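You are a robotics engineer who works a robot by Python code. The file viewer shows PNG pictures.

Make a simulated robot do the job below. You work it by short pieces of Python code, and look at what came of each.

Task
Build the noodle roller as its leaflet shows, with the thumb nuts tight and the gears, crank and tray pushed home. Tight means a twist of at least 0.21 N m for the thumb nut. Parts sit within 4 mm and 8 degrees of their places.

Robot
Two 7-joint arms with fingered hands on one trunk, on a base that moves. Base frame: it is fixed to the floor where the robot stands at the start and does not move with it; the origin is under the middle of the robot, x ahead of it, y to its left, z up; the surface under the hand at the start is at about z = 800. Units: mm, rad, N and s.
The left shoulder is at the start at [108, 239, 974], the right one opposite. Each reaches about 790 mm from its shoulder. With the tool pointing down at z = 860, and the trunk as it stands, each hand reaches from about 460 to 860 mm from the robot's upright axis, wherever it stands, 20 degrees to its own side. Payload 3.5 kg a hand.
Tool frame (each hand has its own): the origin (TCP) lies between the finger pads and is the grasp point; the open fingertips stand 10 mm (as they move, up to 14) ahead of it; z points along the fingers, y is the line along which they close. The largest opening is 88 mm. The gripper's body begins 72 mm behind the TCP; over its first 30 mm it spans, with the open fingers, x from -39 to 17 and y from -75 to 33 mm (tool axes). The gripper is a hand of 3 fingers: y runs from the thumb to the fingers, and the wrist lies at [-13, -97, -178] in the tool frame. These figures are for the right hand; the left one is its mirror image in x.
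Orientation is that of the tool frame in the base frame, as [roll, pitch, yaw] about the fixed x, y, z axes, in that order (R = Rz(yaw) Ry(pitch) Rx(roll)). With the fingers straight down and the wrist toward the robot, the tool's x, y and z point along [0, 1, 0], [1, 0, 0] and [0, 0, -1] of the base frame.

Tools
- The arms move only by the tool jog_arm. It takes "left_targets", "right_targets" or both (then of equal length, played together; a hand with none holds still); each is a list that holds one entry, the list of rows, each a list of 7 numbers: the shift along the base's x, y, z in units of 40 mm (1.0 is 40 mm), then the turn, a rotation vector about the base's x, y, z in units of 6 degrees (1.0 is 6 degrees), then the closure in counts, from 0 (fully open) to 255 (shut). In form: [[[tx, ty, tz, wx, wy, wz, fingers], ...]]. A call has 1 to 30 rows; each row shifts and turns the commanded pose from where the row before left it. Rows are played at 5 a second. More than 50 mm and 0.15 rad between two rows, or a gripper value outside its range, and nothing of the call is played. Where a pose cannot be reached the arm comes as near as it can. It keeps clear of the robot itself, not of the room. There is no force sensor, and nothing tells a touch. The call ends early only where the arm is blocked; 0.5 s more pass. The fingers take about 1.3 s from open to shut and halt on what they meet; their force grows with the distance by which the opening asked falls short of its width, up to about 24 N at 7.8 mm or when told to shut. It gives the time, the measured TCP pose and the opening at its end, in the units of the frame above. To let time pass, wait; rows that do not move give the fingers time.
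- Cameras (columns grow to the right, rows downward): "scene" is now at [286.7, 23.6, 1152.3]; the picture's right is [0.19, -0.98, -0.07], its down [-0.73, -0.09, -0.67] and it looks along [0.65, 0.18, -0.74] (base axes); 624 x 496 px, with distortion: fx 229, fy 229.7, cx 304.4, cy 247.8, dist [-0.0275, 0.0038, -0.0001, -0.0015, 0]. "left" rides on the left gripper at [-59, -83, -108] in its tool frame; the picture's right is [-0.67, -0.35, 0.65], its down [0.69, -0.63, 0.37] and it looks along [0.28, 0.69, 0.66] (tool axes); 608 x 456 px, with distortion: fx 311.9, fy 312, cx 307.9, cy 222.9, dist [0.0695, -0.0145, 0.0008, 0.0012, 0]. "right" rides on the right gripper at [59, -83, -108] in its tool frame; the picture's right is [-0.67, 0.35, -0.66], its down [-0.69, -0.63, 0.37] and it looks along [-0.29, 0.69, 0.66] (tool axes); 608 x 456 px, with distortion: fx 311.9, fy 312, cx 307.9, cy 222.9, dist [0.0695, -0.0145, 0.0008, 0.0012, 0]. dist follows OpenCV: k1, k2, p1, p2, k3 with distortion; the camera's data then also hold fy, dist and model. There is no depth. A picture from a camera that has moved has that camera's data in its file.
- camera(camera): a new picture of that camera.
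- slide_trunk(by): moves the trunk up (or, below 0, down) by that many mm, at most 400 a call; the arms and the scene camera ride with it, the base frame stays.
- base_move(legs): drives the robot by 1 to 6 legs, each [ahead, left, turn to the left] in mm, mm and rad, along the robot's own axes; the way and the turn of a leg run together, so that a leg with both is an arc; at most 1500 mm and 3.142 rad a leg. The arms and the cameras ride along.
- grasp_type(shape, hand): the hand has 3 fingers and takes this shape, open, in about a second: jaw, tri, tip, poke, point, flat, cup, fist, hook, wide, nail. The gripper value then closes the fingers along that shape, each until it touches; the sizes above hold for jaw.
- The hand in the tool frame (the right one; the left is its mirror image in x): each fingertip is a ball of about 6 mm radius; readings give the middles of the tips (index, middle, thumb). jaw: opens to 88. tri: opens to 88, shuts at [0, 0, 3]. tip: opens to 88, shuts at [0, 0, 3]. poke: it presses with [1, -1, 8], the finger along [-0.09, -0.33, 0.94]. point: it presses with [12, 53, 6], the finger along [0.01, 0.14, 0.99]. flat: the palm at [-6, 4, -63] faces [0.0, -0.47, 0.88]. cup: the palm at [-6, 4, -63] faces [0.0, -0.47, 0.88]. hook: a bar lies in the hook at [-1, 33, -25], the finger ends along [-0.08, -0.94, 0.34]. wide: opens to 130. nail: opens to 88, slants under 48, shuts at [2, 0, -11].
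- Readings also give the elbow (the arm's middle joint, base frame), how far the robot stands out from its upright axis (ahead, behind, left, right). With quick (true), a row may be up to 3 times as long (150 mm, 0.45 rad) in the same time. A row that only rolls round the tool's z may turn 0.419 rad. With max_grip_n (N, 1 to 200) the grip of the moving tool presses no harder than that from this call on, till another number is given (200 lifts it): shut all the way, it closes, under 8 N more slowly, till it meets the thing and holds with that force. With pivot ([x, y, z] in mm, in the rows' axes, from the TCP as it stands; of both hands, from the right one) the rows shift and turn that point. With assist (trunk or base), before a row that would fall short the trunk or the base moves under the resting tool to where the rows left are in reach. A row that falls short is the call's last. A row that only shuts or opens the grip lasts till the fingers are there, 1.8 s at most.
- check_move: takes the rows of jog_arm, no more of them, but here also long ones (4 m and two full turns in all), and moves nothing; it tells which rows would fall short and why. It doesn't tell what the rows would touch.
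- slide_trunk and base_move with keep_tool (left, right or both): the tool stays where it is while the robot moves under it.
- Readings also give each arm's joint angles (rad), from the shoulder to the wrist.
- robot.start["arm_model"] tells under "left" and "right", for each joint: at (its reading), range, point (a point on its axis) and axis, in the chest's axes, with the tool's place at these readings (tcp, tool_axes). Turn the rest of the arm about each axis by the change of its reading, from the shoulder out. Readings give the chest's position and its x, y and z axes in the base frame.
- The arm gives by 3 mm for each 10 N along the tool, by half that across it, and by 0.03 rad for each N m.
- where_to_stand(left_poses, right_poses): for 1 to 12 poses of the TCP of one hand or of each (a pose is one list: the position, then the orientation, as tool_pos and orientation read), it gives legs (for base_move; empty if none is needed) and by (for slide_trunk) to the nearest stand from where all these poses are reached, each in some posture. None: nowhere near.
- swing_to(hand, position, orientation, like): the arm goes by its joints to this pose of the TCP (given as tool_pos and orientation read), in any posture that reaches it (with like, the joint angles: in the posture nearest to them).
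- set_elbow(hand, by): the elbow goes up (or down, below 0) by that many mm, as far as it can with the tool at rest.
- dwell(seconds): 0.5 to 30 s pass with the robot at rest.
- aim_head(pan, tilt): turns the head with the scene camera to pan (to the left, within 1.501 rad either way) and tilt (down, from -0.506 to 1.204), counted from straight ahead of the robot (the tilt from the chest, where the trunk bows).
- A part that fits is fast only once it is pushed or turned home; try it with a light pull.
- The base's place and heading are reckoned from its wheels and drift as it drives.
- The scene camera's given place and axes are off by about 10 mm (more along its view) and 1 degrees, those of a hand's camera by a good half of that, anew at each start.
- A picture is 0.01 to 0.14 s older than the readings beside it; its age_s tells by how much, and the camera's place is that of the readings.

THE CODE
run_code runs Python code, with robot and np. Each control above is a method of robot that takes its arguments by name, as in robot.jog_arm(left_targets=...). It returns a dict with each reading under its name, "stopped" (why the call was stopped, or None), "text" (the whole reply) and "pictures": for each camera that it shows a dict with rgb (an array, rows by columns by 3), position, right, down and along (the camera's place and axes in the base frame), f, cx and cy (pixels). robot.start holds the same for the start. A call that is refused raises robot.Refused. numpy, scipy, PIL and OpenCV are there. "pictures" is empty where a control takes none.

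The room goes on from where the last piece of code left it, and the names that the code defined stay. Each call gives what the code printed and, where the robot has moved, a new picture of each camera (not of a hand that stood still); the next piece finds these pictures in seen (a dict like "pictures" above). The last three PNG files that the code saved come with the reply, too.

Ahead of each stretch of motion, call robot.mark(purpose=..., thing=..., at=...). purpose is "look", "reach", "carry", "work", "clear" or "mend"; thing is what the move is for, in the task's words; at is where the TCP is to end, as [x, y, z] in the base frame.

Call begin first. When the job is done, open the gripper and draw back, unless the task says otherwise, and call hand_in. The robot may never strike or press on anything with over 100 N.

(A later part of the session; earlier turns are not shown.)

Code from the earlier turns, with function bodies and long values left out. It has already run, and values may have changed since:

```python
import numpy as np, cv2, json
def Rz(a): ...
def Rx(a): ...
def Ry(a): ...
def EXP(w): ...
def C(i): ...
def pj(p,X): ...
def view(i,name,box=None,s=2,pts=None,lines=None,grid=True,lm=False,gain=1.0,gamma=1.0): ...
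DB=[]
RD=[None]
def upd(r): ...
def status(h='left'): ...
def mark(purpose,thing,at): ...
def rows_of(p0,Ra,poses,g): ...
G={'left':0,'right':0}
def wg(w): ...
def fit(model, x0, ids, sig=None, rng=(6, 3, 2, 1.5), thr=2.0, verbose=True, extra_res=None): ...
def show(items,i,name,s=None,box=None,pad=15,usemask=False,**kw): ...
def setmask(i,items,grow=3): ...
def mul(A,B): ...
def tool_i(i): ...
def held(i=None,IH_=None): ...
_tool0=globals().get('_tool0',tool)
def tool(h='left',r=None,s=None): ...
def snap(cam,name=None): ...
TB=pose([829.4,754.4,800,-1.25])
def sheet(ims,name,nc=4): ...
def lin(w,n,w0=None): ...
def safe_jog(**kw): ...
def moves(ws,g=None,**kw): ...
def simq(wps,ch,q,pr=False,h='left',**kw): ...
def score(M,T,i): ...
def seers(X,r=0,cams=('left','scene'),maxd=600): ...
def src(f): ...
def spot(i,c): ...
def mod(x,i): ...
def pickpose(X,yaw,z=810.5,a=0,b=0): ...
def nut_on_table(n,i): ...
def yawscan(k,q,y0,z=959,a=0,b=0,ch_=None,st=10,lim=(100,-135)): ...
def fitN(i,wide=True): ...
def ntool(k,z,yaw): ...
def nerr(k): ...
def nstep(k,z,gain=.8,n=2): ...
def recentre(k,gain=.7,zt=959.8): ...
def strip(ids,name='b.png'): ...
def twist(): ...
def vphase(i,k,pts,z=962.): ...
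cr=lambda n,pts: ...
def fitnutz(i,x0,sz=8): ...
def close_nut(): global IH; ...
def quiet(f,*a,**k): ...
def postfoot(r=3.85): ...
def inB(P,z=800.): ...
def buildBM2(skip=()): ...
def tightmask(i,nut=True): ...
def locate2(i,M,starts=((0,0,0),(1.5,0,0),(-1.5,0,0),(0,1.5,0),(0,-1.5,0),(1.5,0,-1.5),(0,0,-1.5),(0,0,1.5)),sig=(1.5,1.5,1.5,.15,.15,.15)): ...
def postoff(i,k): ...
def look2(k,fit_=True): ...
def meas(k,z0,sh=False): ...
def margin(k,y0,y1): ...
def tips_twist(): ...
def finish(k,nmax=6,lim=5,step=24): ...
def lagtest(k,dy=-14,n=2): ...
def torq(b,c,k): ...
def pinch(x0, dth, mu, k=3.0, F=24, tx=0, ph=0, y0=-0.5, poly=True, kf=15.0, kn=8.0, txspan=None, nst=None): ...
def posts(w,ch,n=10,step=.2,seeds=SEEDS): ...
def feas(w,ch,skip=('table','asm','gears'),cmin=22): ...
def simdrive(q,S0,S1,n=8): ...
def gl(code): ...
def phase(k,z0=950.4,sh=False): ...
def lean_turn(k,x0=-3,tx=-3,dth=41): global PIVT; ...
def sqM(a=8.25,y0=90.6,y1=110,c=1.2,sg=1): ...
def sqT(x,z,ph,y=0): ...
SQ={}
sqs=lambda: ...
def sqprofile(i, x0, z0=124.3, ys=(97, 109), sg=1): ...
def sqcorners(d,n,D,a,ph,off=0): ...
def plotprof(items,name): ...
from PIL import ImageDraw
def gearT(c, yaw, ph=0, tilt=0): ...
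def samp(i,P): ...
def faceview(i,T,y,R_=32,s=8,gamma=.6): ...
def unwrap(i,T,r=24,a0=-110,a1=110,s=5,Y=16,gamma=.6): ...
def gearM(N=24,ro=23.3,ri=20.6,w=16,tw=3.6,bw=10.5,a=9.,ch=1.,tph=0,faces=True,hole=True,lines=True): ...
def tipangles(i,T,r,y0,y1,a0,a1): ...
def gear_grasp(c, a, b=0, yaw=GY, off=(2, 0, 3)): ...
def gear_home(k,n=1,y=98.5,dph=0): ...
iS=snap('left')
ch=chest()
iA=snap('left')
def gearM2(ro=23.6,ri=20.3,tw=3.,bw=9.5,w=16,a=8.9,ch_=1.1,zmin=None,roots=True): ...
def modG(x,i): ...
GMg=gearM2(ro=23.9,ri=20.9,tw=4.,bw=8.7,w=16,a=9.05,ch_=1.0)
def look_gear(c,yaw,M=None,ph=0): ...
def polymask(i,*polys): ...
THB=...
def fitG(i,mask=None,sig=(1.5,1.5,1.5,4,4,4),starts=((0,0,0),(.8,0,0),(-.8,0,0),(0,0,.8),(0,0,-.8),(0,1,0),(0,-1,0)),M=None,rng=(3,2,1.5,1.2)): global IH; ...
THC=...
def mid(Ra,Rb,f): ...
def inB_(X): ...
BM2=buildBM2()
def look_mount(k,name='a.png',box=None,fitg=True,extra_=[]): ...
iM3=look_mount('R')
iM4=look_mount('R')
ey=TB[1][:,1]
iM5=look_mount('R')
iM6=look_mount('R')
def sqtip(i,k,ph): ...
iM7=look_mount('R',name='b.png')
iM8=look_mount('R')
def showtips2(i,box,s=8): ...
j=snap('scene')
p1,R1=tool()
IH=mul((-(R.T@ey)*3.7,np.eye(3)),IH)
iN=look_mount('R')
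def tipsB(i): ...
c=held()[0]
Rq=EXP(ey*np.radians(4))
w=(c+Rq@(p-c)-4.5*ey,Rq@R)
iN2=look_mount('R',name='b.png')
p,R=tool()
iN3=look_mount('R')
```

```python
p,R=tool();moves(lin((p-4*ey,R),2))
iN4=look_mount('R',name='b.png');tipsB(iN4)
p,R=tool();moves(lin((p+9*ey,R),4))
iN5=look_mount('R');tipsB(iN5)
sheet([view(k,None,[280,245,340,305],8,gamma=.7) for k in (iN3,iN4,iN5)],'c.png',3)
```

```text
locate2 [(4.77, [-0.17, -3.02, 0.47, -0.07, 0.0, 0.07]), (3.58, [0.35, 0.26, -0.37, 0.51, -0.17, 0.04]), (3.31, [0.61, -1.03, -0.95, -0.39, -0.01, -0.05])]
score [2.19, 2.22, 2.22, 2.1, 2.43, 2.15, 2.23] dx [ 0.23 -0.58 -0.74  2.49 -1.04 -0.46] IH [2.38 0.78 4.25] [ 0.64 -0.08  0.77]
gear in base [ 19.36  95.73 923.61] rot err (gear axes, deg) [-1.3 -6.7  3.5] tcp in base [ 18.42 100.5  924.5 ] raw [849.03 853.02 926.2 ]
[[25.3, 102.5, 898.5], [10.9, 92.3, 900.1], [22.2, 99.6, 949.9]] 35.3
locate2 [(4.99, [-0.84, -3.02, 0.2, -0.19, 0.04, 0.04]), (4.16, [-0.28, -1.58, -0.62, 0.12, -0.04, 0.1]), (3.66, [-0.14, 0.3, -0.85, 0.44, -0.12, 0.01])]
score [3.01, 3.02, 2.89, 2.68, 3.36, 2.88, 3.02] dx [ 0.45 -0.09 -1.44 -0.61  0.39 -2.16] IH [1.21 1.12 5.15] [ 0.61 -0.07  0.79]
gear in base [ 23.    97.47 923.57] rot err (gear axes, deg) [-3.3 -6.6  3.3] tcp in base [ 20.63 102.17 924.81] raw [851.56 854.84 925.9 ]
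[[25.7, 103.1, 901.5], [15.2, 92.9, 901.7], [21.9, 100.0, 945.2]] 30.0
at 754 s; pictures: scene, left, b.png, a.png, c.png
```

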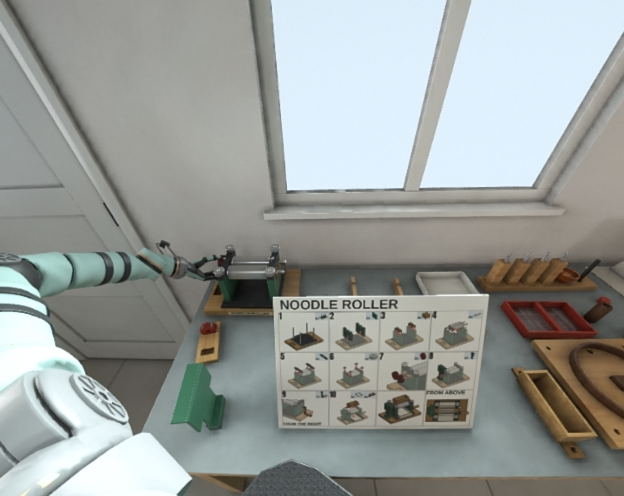

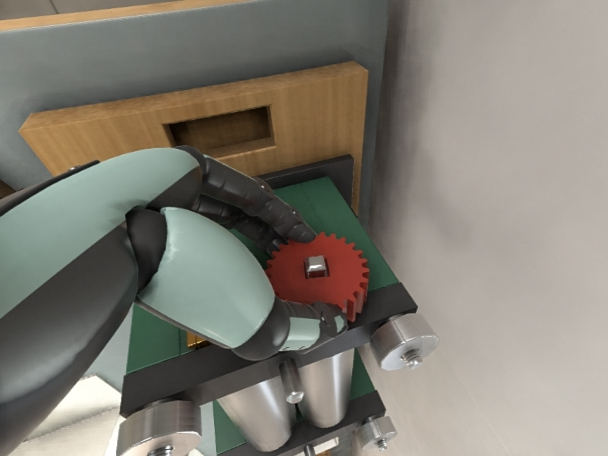

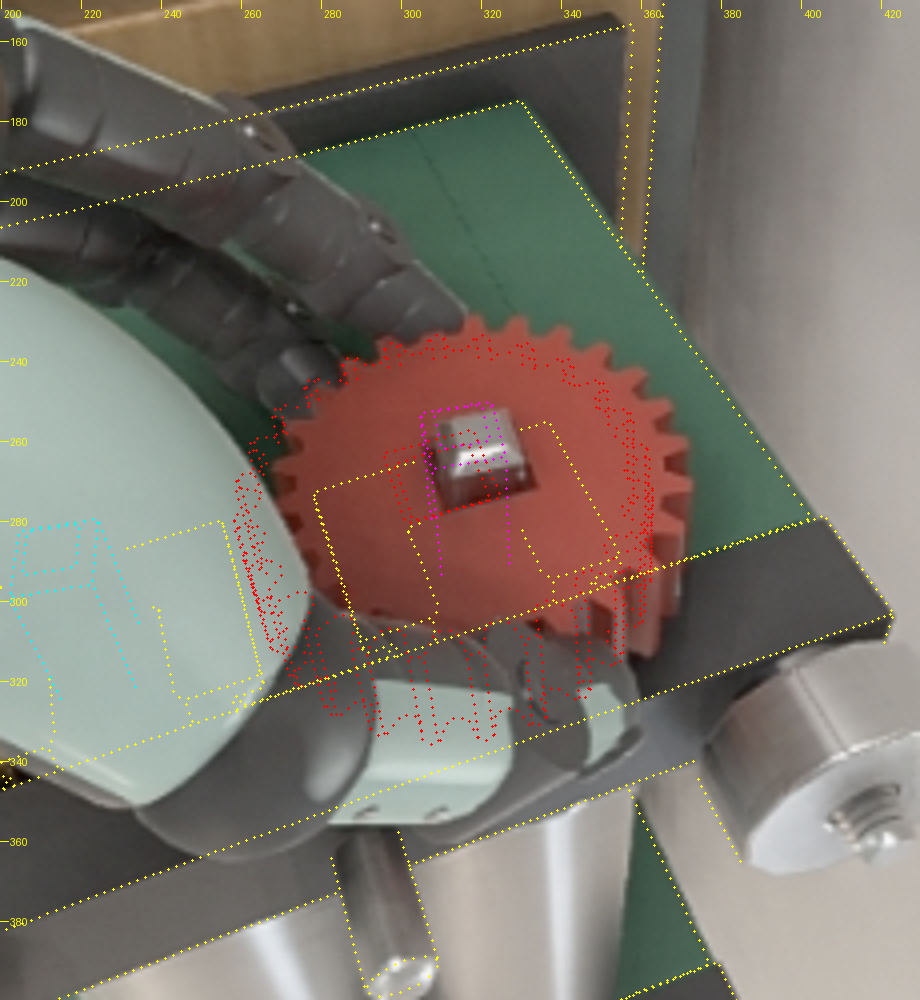

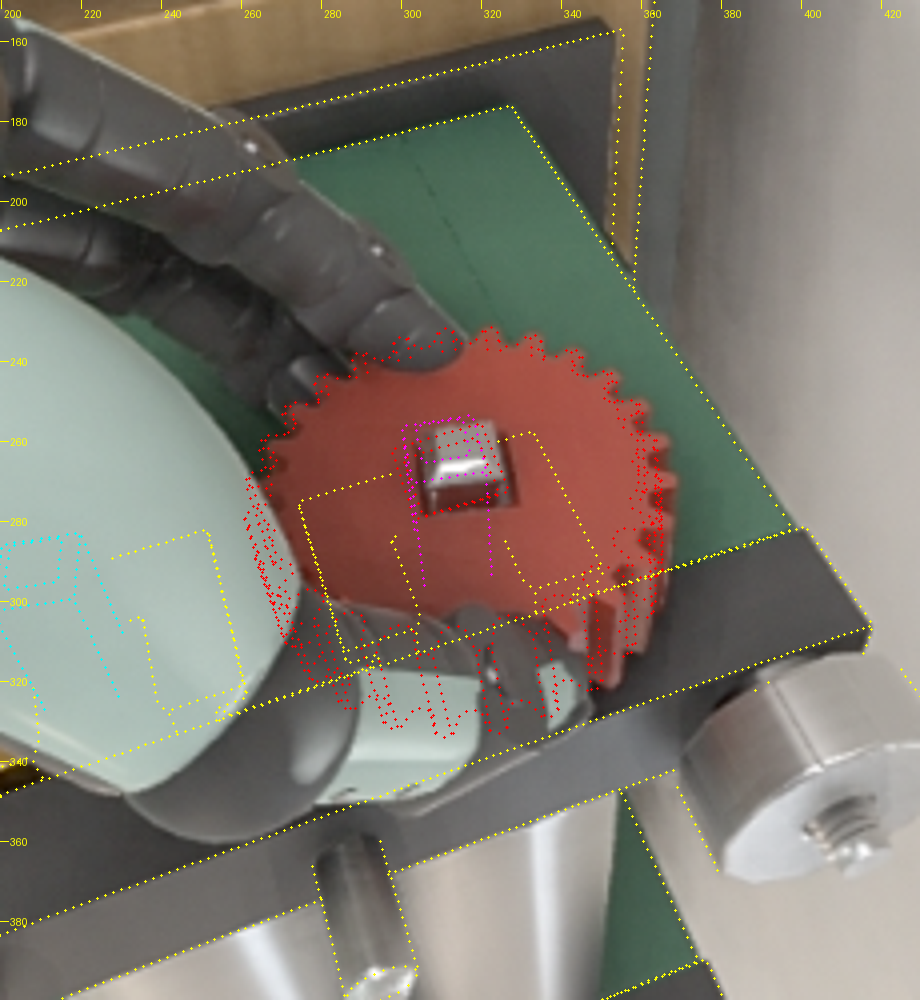

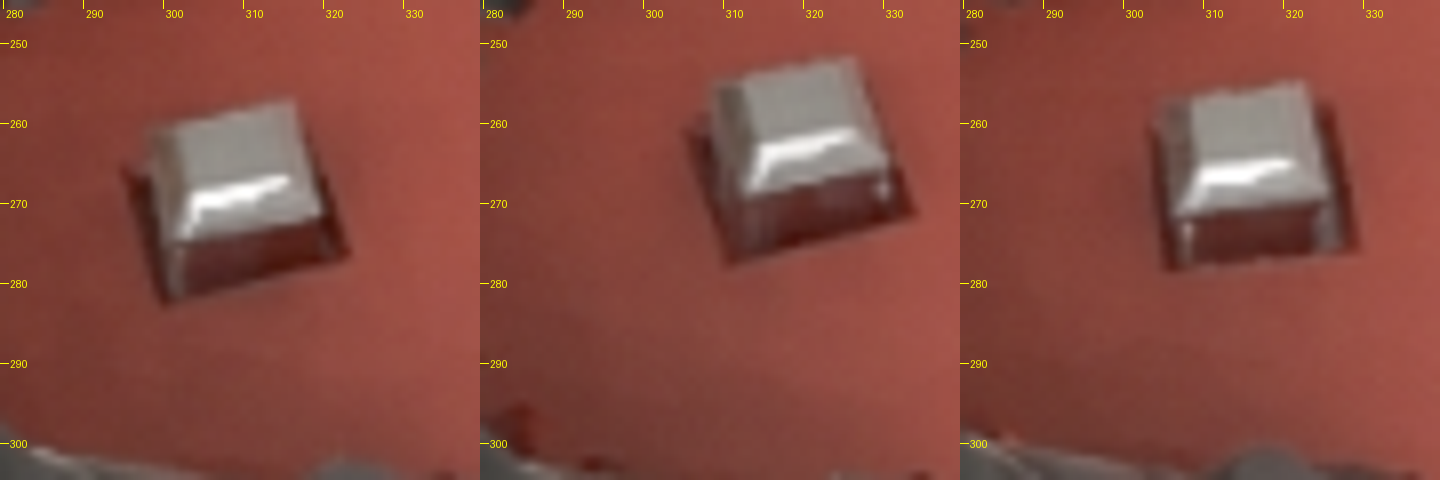

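```python
r=upd(robot.jog_arm(left_targets=[[[0,0,0,0,0,0,wg(56)]]],max_grip_n=12));G['left']=wg(56)
def gear_on(i,k,y0=97.5,ph0=-9,mask=None,name='a.png',fix=True,starts=(-6,-3,0,3,6),box=None):
    ms=DB[i].get('mask');polymask(i,*(mask or [THB]));x=SQ[k];res=[]
    def T_(z): 
        T=sqT(z[0],z[1],z[3],z[2]);return (T[0],T[1]@Rx(np.radians(z[4]))@Rz(np.radians(z[5]))@Ry(np.radians(-90))@Rz(np.pi))
    z0=np.array([x[0],x[1],y0,ph0,0,0]);sg=np.array([.7,.25,3,10,1.5,1.5])
    for d in starts:
      for dy in (-1,1):
        z=fit(lambda z,kk:(GMg,T_(z)),z0+[0,0,dy,d,0,0],[i],rng=(3,2,1.5,1.2),verbose=False,extra_res=lambda z:(z-z0)/sg);res.append((score(GMg,T_(z),i),z))
    s,z=max(res,key=lambda a:a[0]);print('gear x,z,y,ph,tilts',z,'score',round(s,2))
    def md(u,kk): return sqM(8.15,y0=108,y1=112.5,c=1.4),sqT(u[0],u[1],u[2],u[3])
    rs=[]
    for d in (-2.5,-1.5,-.5):
        u=fit(md,[z[0],z[1],z[3],d],[i],sig=[.3,.1,2,2],rng=(1.5,1.2,1),verbose=False);rs.append((score(*md(u,0),i),u))
    u=max(rs,key=lambda a:a[0])[1];print('square',u,'tip %.2f'%(112.5+u[3]),'proud %.2f'%(112.5+u[3]-z[2]-8))
    if name: show([(GMg,T_(z)),md(u,0)],i,name,s=7,gamma=.7,usemask=True,box=box)
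    if ms is not None: DB[i]['mask']=ms
    return z,u,T_(z)
iN6=snap('left');setmask(iN6,[(GMg,gear_home('R'))],10);locate2(iN6,BM2);tipsB(iN6);print(inB_(tool()[0]))
zR,uR,TGR=gear_on(iN6,'R',ph0=-12)
```

```text
locate2 [(4.47, [-0.71, -2.29, 0.78, -0.07, 0.07, 0.06]), (4.25, [-1.05, -2.27, 1.74, -0.19, 0.0, -0.1]), (4.02, [-0.2, -1.58, 0.32, 0.07, -0.13, -0.09])]
[[27.9, 104.2, 890.4], [16.3, 96.4, 890.1], [24.1, 101.6, 959.6]] 56.4
[ 22.08 103.51 924.86]
gear x,z,y,ph,tilts [ 22.85 124.33  98.63 -13.84  -0.55   1.43] score 4.05
square [ 22.86 124.34 -13.97  -1.6 ] tip 110.90 proud 4.27
at 756 s; pictures: scene, left, a.png
```

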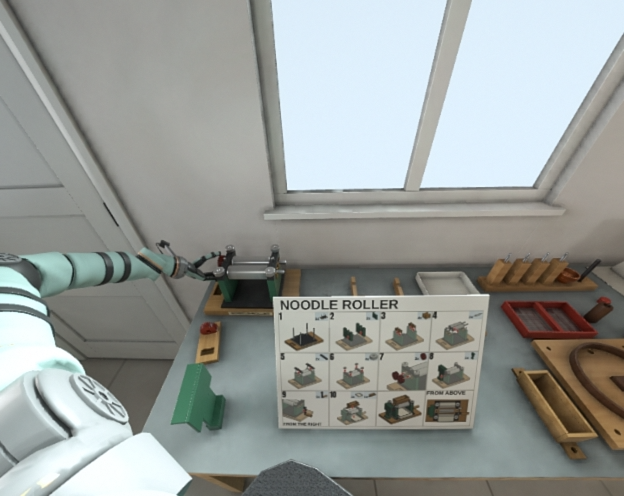

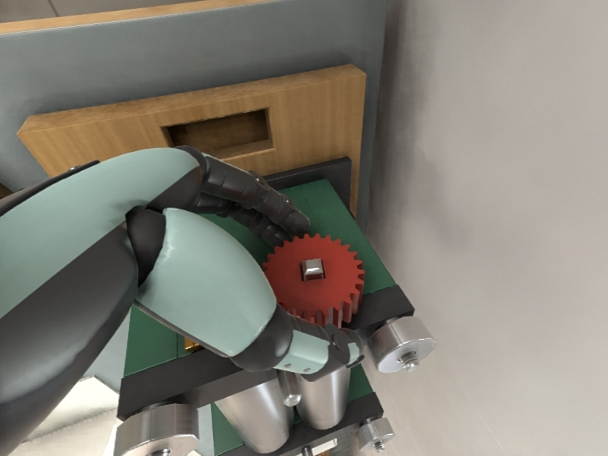

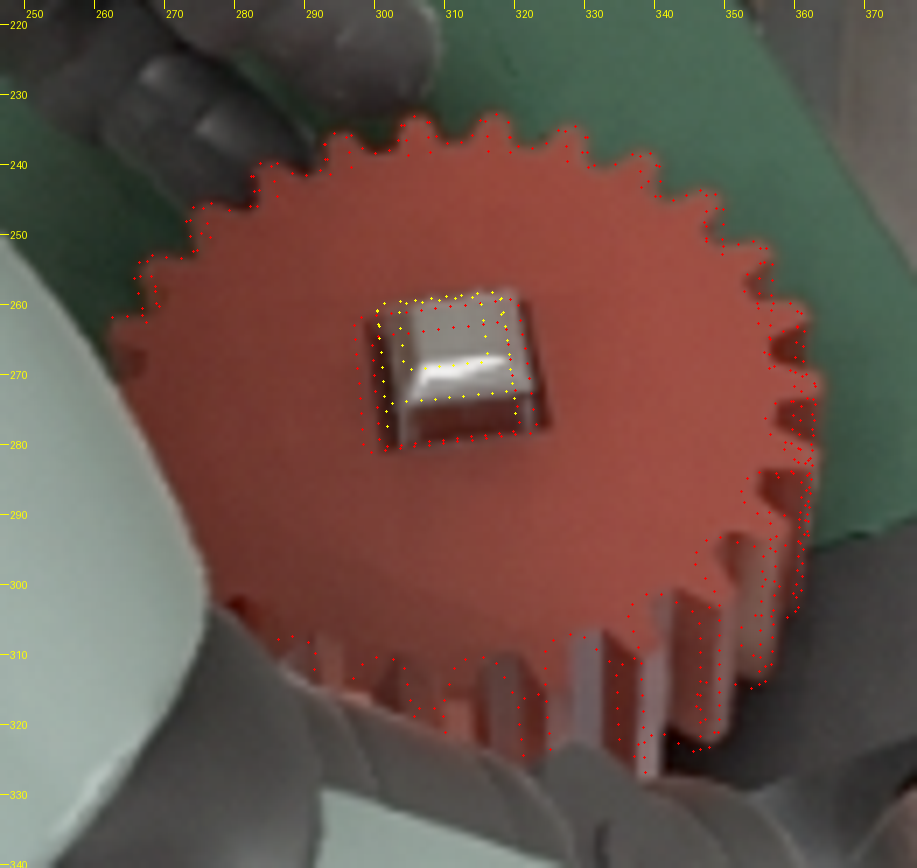

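```python
def face_pose(k,a,y,ph=0,x=None):
    # fingertips centred on the shaft, y = base y of the tips' leading points
    ex,ey_=TB[1][:,0],TB[1][:,1];zt=np.cos(np.radians(a))*ex-np.sin(np.radians(a))*ey_;yt=np.array([0,0,-1.]);R=EXP(ey_*np.radians(ph))@np.c_[np.cross(yt,zt),yt,zt]
    c=TB[0]+TB[1]@[SQ[k][0] if x is None else x,y+6.5,124.3]
    return (c-R@[1.3,0,3],R)
qa=np.array(RD[0]['left_joint angles']);p,R=tool()
for a in (70,80,90):
    print(a);q_=simq([(p+22*ey-[8,0,0],R),face_pose('R',a,113),face_pose('R',a,100)],ch,qa)
    w=face_pose('R',a,105);print('  cam',(w[0]+w[1]@[-59,-83,-108]).round())
s_=seers(np.array([960,1000,1000.]),10,maxd=900);print([(a[0],a[1]) for a in s_][:10])
```

```text
70
  err 0.0 margin 0.67 j4 {'table': 68, 'asm': 8} end [ 0.43  1.38 -0.89  0.75 -0.6   1.35 -2.26] elb [ 535.  966. 1149.]
  cam [ 875.  990. 1007.]
80
  err 15.3 margin 0.32 j4 {'wall': 62, 'table': 68, 'asm': 6} end [ 0.6   1.23 -0.87  0.4  -0.97  1.75 -2.5 ] elb [ 563.  924. 1127.]
  cam [ 896.  984. 1007.]
90
  err 59.1 margin 0.02 j4 {'wall': 51, 'table': 68, 'asm': -7} end [ 0.84  1.11 -0.94  0.05 -1.31  2.13 -2.83] elb [ 595.  870. 1133.]
  cam [ 916.  975. 1007.]
[(np.float64(0.92), 308), (np.float64(0.94), 295), (np.float64(0.94), 296), (np.float64(0.95), 293), (np.float64(0.95), 294), (np.float64(1.1), 263), (np.float64(1.14), 264), (np.float64(1.34), 142), (np.float64(1.34), 143), (np.float64(1.35), 144)]
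at 756 s; pictures: none, as the robot has not moved
```

```python
def face_pose(k,a,y,ph=0,x=None,tilt=6):
    ex,ey_=TB[1][:,0],TB[1][:,1];zt=np.cos(np.radians(a))*ex-np.sin(np.radians(a))*ey_;yt=np.array([0,0,-1.]);R=EXP(ey_*np.radians(ph))@EXP(ex*np.radians(tilt))@np.c_[np.cross(yt,zt),yt,zt]
    c=TB[0]+TB[1]@[SQ[k][0] if x is None else x,y+6.5,124.3]
    return (c-R@[4.,0,3],R)
wf=face_pose('R',66,111,x=22.5)
print([inB_(wf[0]+wf[1]@t).round(1) for t in np.array([[-5,14.5,3],[9.2,14.5,3],[0,-15,2.5]])])
w1=(p+20*ey+[-1,0,0],mid(R,wf[1],.35))
simq([w1,wf,face_pose('R',66,98,x=22.5)],ch,qa)
ws=lin(w1,3)+lin(wf,4,w1)
mark('work','gear',face_pose('R',66,105,x=22.5)[0])
moves(ws,g=[wg(56),wg(56),wg(56),wg(44),wg(30),wg(18),wg(18)],max_grip_n=200)
iF=snap('left');setmask(iF,[(GMg,gear_home('R'))],10);locate2(iF,BM2);tipsB(iF);print(inB_(tool()[0]),inB_(wf[0]))
show([(GMg,TGR),(BM2,TB)],iF,'a.png',s=4,box=[200,150,430,400],gamma=.7)
```

```text
[array([ 30.7, 122.7, 910.3]), array([ 17.8, 116.9, 909.7]), array([ 26. , 118. , 939.4])]
  err 0.0 margin 0.89 j7 {'asm': 8} end [ 0.38  1.48 -0.9   0.96 -0.54  1.08 -2.09] elb [ 525.  981. 1174.]
locate2 [(4.93, [-0.89, -2.54, -1.04, -0.02, 0.13, 0.18]), (4.93, [-0.9, -2.52, -1.02, -0.02, 0.13, 0.18]), (4.92, [-0.89, -2.51, -1.03, -0.02, 0.13, 0.18])]
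[[31.1, 123.4, 914.3], [19.0, 117.0, 910.1], [25.4, 119.3, 938.7]] 19.7
[ 25.29 121.61 925.41] [ 24.93 121.84 924.76]
at 758 s; pictures: scene, left, a.png
```

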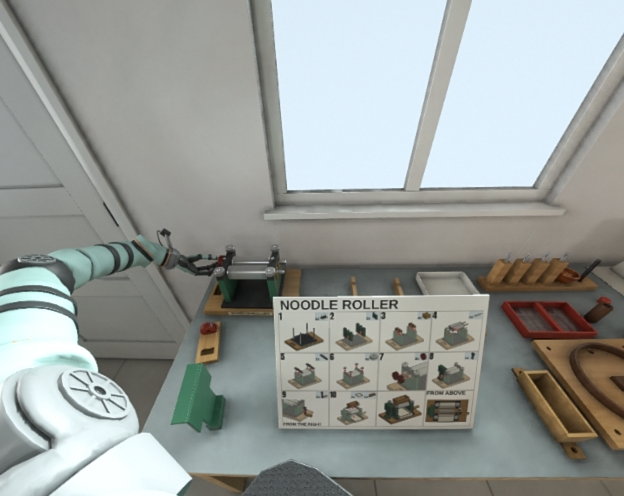

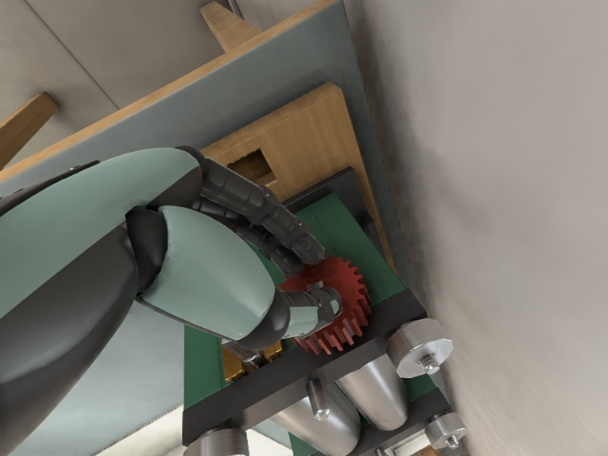

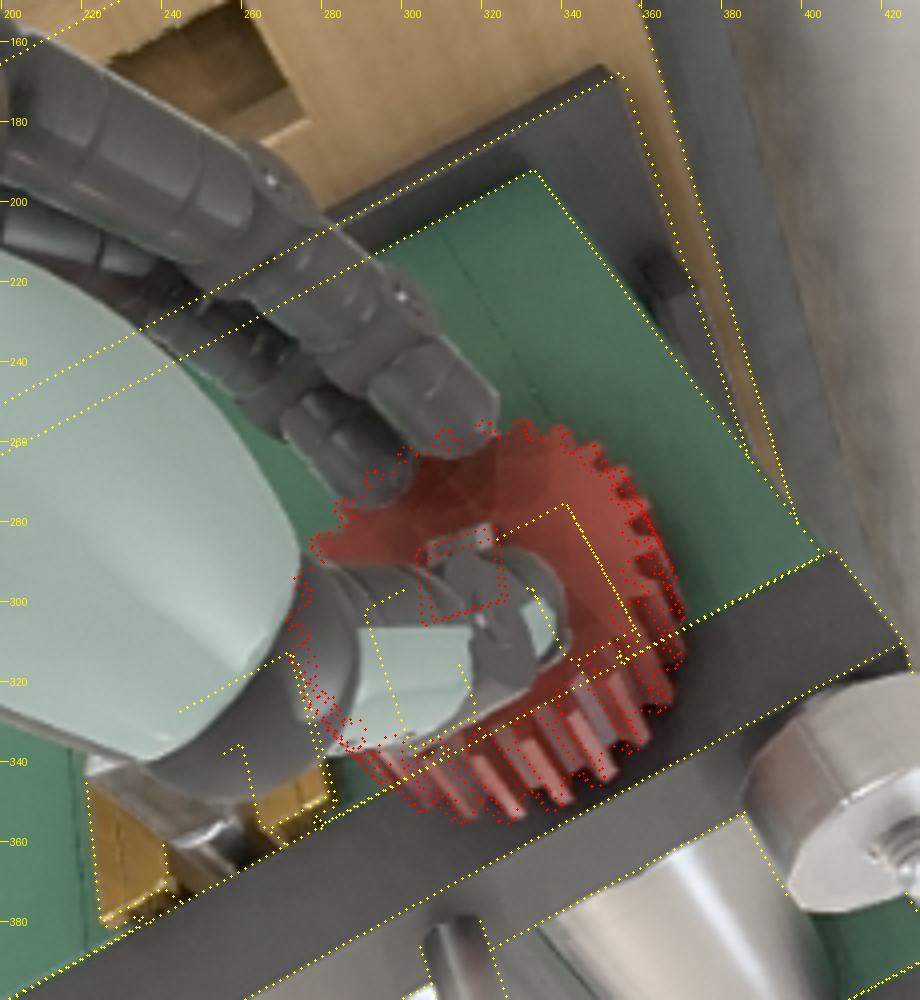

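```python
THF=[(0,185),(60,160),(190,142),(265,182),(300,210),(328,245),(326,263),(306,268),(304,279),(290,281),(276,272),(280,287),(305,288),(306,281),(326,277),(330,286),(344,296),(346,315),(335,326),(305,340),(280,343),(260,356),(140,305),(0,456)]
def gear_y(i,k,z0,mask,name='a.png',box=None,starts=(-2,-1,0,1)):
    ms=DB[i].get('mask');polymask(i,*mask);res=[]
    def T_(z): 
        T=sqT(z[0],z[1],z[3],z[2]);return (T[0],T[1]@Rx(np.radians(z[4]))@Rz(np.radians(z[5]))@Ry(np.radians(-90))@Rz(np.pi))
    z0=np.array(z0,float);sg=np.array([1,.25,3,6,1.5,1.5])
    for d in (-4,0,4):
      for dy in starts:
        z=fit(lambda z,kk:(GMg,T_(z)),z0+[0,0,dy,d,0,0],[i],rng=(2.5,1.5,1.2),verbose=False,extra_res=lambda z:(z-z0)/sg);res.append((score(GMg,T_(z),i),z))
    res.sort(key=lambda a:-a[0]);s,z=res[0];print('gear x,z,y,ph,tilts',z,'score',round(s,2),[(round(float(a[0]),2),round(float(a[1][2]),1)) for a in res[1:4]])
    if name: show([(GMg,T_(z))],i,name,s=7,gamma=.7,usemask=True,box=box)
    if ms is not None: DB[i]['mask']=ms
    return z,T_(z)
z_,T_=gear_y(iF,'R',[22.8,124.3,98.6,-14,0,0],[THF],'b.png')
p,R=tool();moves(lin((p-12*ey,R),4))
iF2=snap('left');setmask(iF2,[(GMg,gear_home('R'))],10);locate2(iF2,BM2);tipsB(iF2);print(inB_(tool()[0]))
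z_,T_=gear_y(iF2,'R',np.r_[z_[:2],97.5,z_[3],0,0],[THF])
```

```text
gear x,z,y,ph,tilts [ 23.43 124.    98.37 -11.14  -0.24  -1.36] score 5.08 [(5.08, 98.4), (5.08, 98.4), (5.07, 98.4)]
locate2 [(4.86, [-1.44, -2.65, 0.23, -0.07, 0.16, 0.2]), (3.84, [-0.97, -1.22, -0.56, 0.21, 0.03, 0.12]), (3.72, [-0.89, -0.99, -0.63, 0.25, 0.01, 0.11])]
[[30.3, 117.8, 909.0], [17.5, 111.9, 909.9], [27.1, 113.2, 940.3]] 18.9
[ 24.3  117.01 924.33]
gear x,z,y,ph,tilts [ 22.75 123.8   97.39  -9.37  -0.17   0.66] score 4.85 [(4.81, 97.6), (4.8, 97.6), (4.17, 96.3)]
at 760 s; pictures: scene, left, b.png, a.png
```

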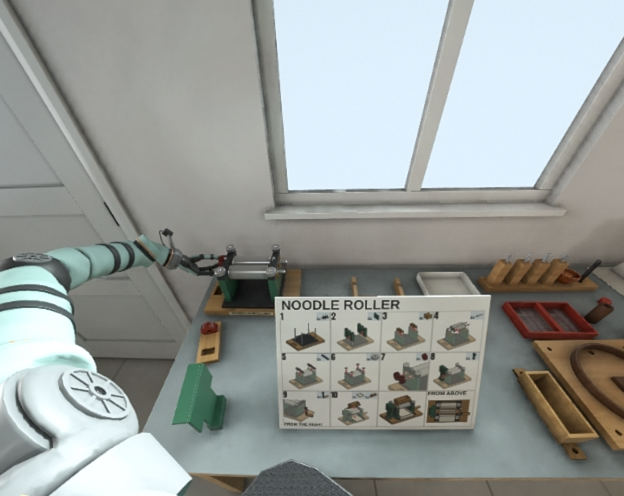

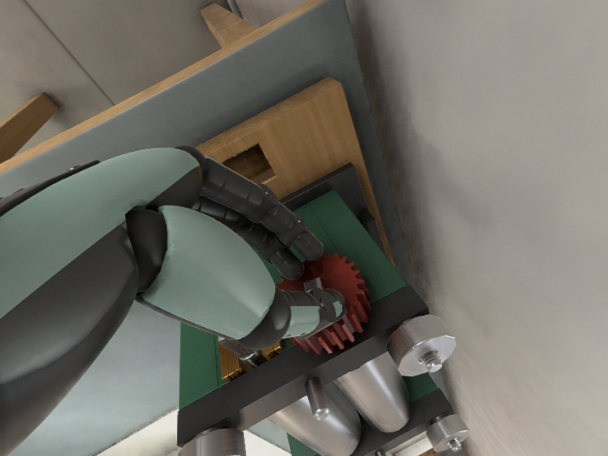

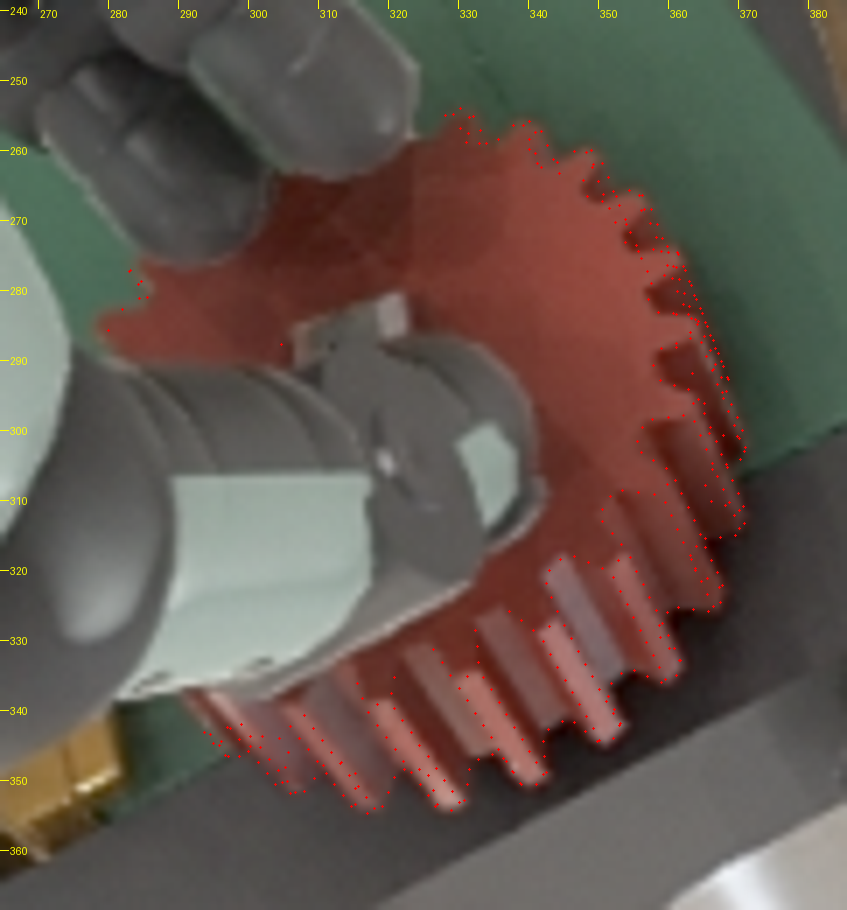

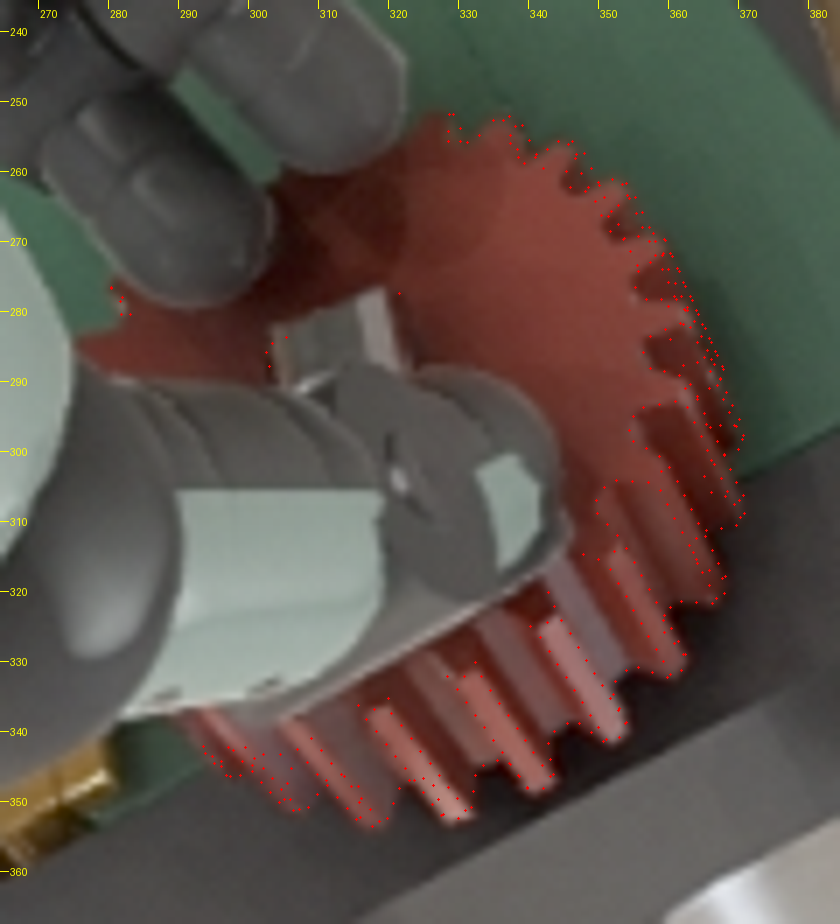

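```python
p,R=tool();moves(lin((p-4*ey,R),2))
iF3=snap('left');setmask(iF3,[(GMg,gear_home('R'))],10);locate2(iF3,BM2);tipsB(iF3);print(inB_(tool()[0]),_tool0()[0])
z_,T_=gear_y(iF3,'R',np.r_[z_[:2],97.,z_[3],0,0],[THF])
sheet([view(k,None,[270,240,400,380],6,gamma=.6) for k in (iF2,iF3)],'b.png',2)
```

```text
locate2 [(4.89, [-1.09, -1.57, 0.41, -0.01, 0.1, 0.17]), (4.89, [-1.11, -1.59, 0.41, -0.01, 0.1, 0.16]), (4.89, [-1.12, -1.57, 0.4, -0.0, 0.1, 0.16])]
[[29.8, 117.8, 909.7], [17.2, 112.0, 909.8], [26.8, 112.6, 940.1]] 16.6
[ 23.78 117.02 925.05] [855.53 869.84 926.2 ]
gear x,z,y,ph,tilts [ 22.26 123.58  96.84  -8.02  -0.09  -0.03] score 5.05 [(5.05, 96.9), (5.04, 96.9), (3.98, 94.7)]
at 760 s; pictures: scene, a.png, b.png
```

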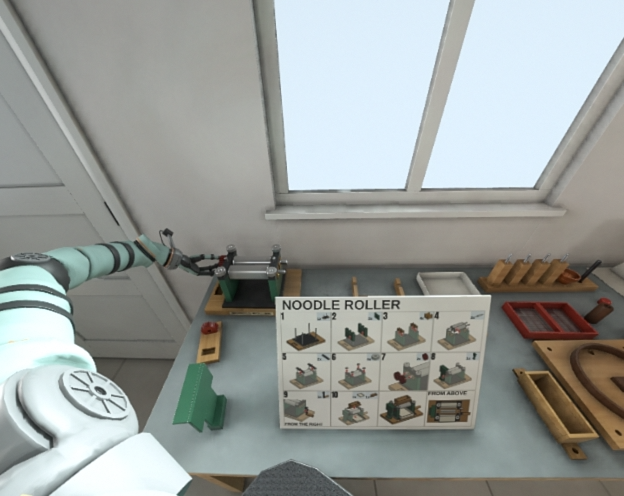

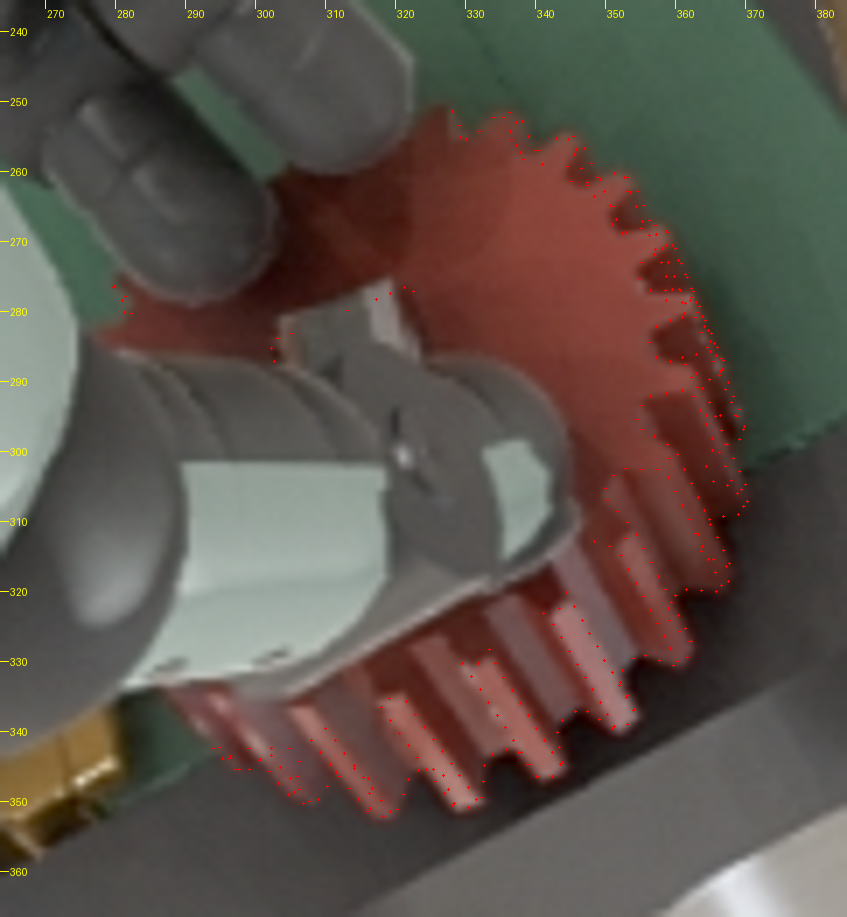

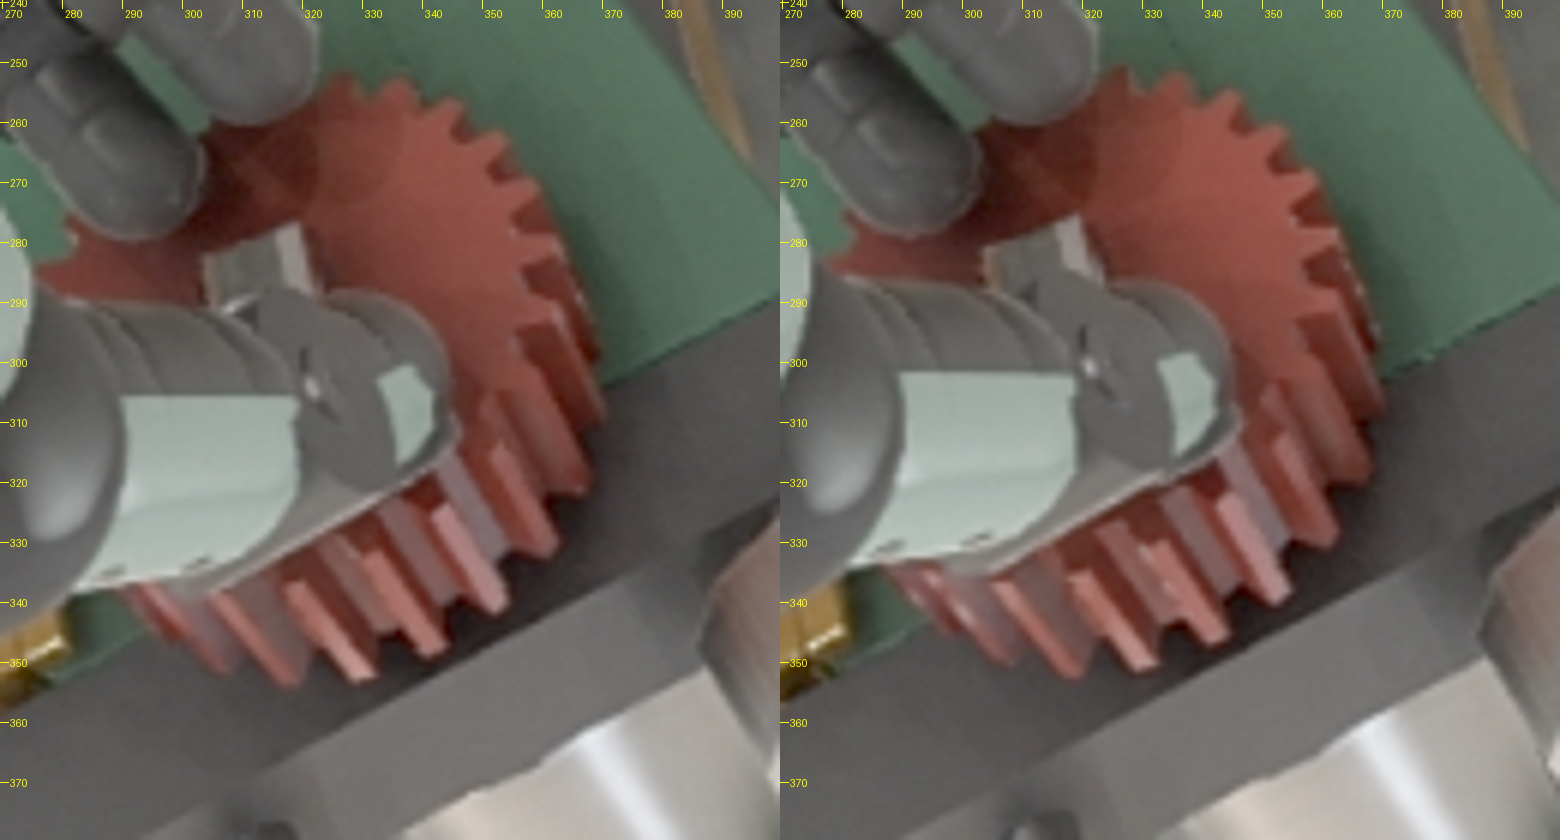

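```python
def rim_pose(k,a,y,ph=0,x=None,tilt=0):
    w=face_pose(k,a,0,ph,x,tilt);c=TB[0]+TB[1]@[SQ[k][0] if x is None else x,y,124.3]
    return (c-w[1]@[1.5,-.3,3],w[1])
p,R=tool()
# the commanded pose lies 11.4 mm deeper than the measured one: the rows are counted from there
pc=p-11.4*ey
wr=rim_pose('R',64,100.0,x=22.6,tilt=1)
wa=(p+4*ey,R);wb=(p+4.5*ey,mid(R,wr[1],.4))
ws=lin(wa,3,(pc,R))+lin(wb,2,wa)+lin(wr,3,wb)
rows=rows_of(pc,R,ws,[wg(18),wg(18),wg(18),wg(40),wg(54),wg(54),wg(54),wg(54)])
r=upd(safe_jog(left_targets=[rows]));G['left']=wg(54)
iP=snap('left');setmask(iP,[(GMg,gear_home('R'))],10);locate2(iP,BM2);tipsB(iP);print(inB_(tool()[0]),inB_(wr[0]))
z_,T_=gear_y(iP,'R',np.r_[z_[:2],97.,z_[3],0,0],[THB])
```

```text
locate2 [(4.91, [-1.53, -3.3, -0.49, -0.05, 0.09, 0.17]), (3.74, [-0.77, -0.41, -1.08, 0.43, -0.1, 0.09]), (3.21, [0.32, 0.28, 2.44, 0.27, -0.05, 0.09])]
[[28.9, 102.6, 891.2], [16.5, 97.1, 892.2], [24.0, 99.9, 958.7]] 53.8
[ 23.17 103.42 924.76] [ 22.63 103.36 924.06]
gear x,z,y,ph,tilts [ 22.29 123.52  96.85 -13.37  -0.5    0.02] score 4.46 [(4.46, 96.8), (4.46, 96.9), (4.46, 96.9)]
at 763 s; pictures: scene, right, left, a.png
```

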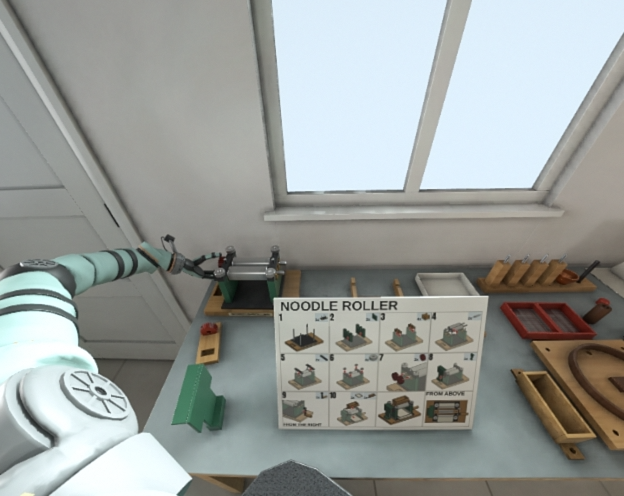

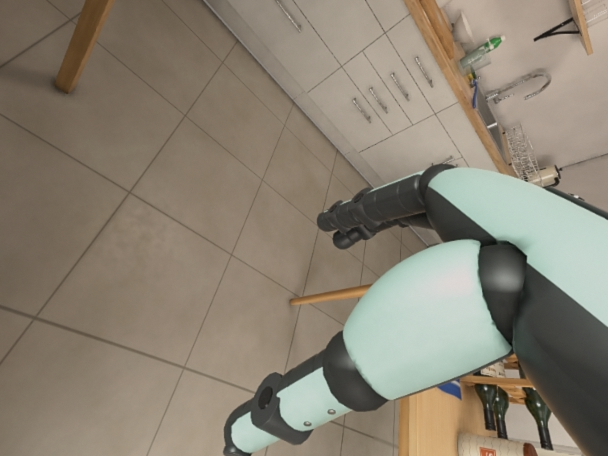

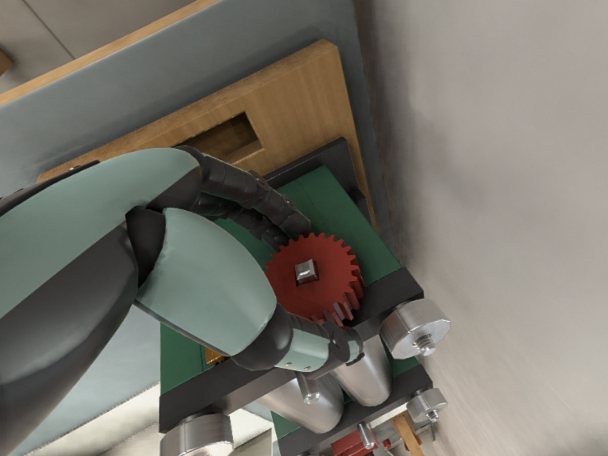

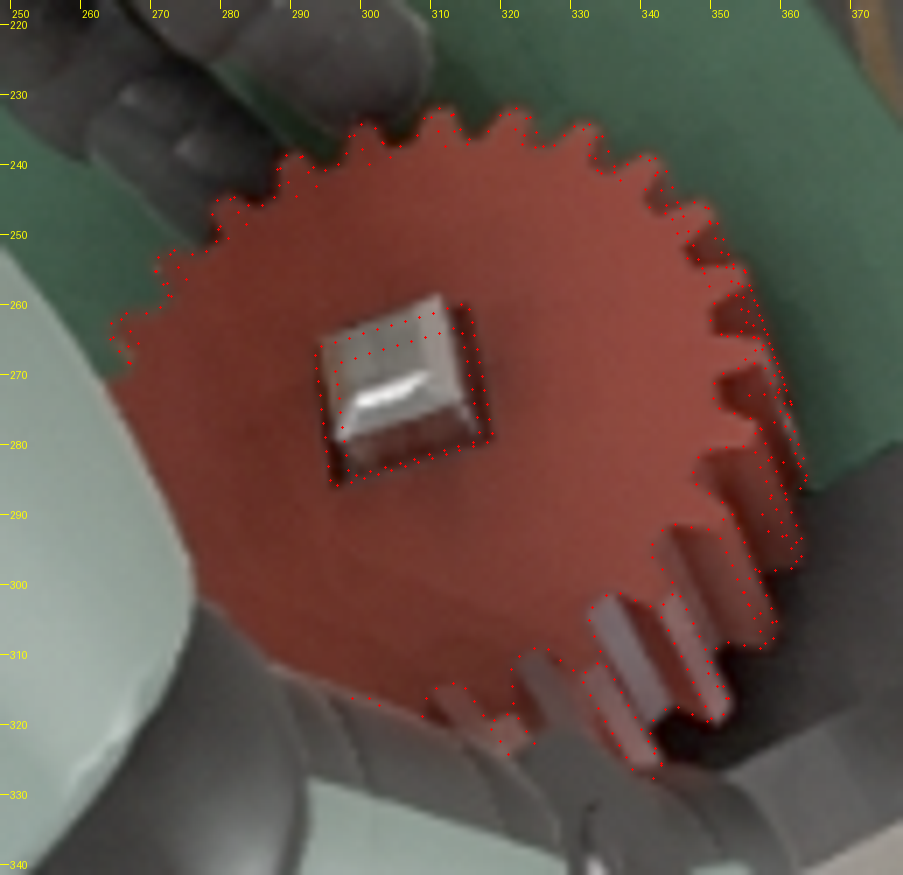

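```python
r=upd(robot.jog_arm(left_targets=[[[0,0,0,0,0,0,wg(34)],[0,0,0,0,0,0,wg(34)]]],max_grip_n=4));G['left']=wg(34);status()
iP2=snap('left');setmask(iP2,[(GMg,gear_home('R'))],10);locate2(iP2,BM2);tipsB(iP2);print(inB_(tool()[0]))
z2_,T_=gear_y(iP2,'R',np.r_[z_[:2],97.,z_[3],0,0],[THC],'b.png')
p,R=tool();moves(lin((p+4*ey,R),3))
iP3=snap('left');setmask(iP3,[(GMg,gear_home('R'))],10);locate2(iP3,BM2);tipsB(iP3);print(inB_(tool()[0]))
z3_,T_=gear_y(iP3,'R',np.r_[z2_[:2],98.,z2_[3],0,0],[THC],starts=(-1,0,1.5,3))
sheet([view(k,None,[275,245,335,305],8,gamma=.7) for k in (iP,iP2,iP3)],'c.png',3)
```

```text
left tcp [854.28 856.11 924.9 ] ang [114.44  -0.17  89.3 ] w 40.1 q [0.33, 1.477, -0.869, 0.988, -0.429, 1.073, -2.128] elb [ 524.  981. 1173.] rob [167.49 575.13 -30.31] tr [-287.0, 167.0] t 763.8  
locate2 [(3.88, [-0.32, -1.18, -0.46, 0.4, -0.19, 0.04]), (3.3, [-0.43, -2.02, -1.53, -0.31, -0.0, -0.06]), (3.28, [-0.37, -1.72, -1.58, -0.27, -0.01, -0.08])]
[[29.8, 103.0, 900.2], [16.5, 96.8, 899.5], [23.9, 100.8, 952.9]] 40.1
[ 23.62 103.58 925.35]
gear x,z,y,ph,tilts [ 22.57 123.65  95.13 -12.75   1.89   0.43] score 4.14 [(4.14, 95.1), (3.9, 95.4), (3.72, 94.9)]
locate2 [(5.05, [-0.36, -2.16, -0.42, -0.01, 0.12, 0.27]), (5.05, [-0.36, -2.16, -0.4, -0.01, 0.12, 0.27]), (5.05, [-0.36, -2.17, -0.4, -0.01, 0.12, 0.27])]
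[[29.9, 105.8, 898.7], [16.5, 99.7, 898.0], [23.8, 104.1, 951.4]] 39.5
[ 23.61 106.65 923.79]
gear x,z,y,ph,tilts [ 22.58 123.7   99.93 -13.1    0.52   1.63] score 4.51 [(4.51, 99.9), (4.5, 99.9), (4.48, 100.2)]
at 765 s; pictures: scene, left, b.png, a.png, c.png
```

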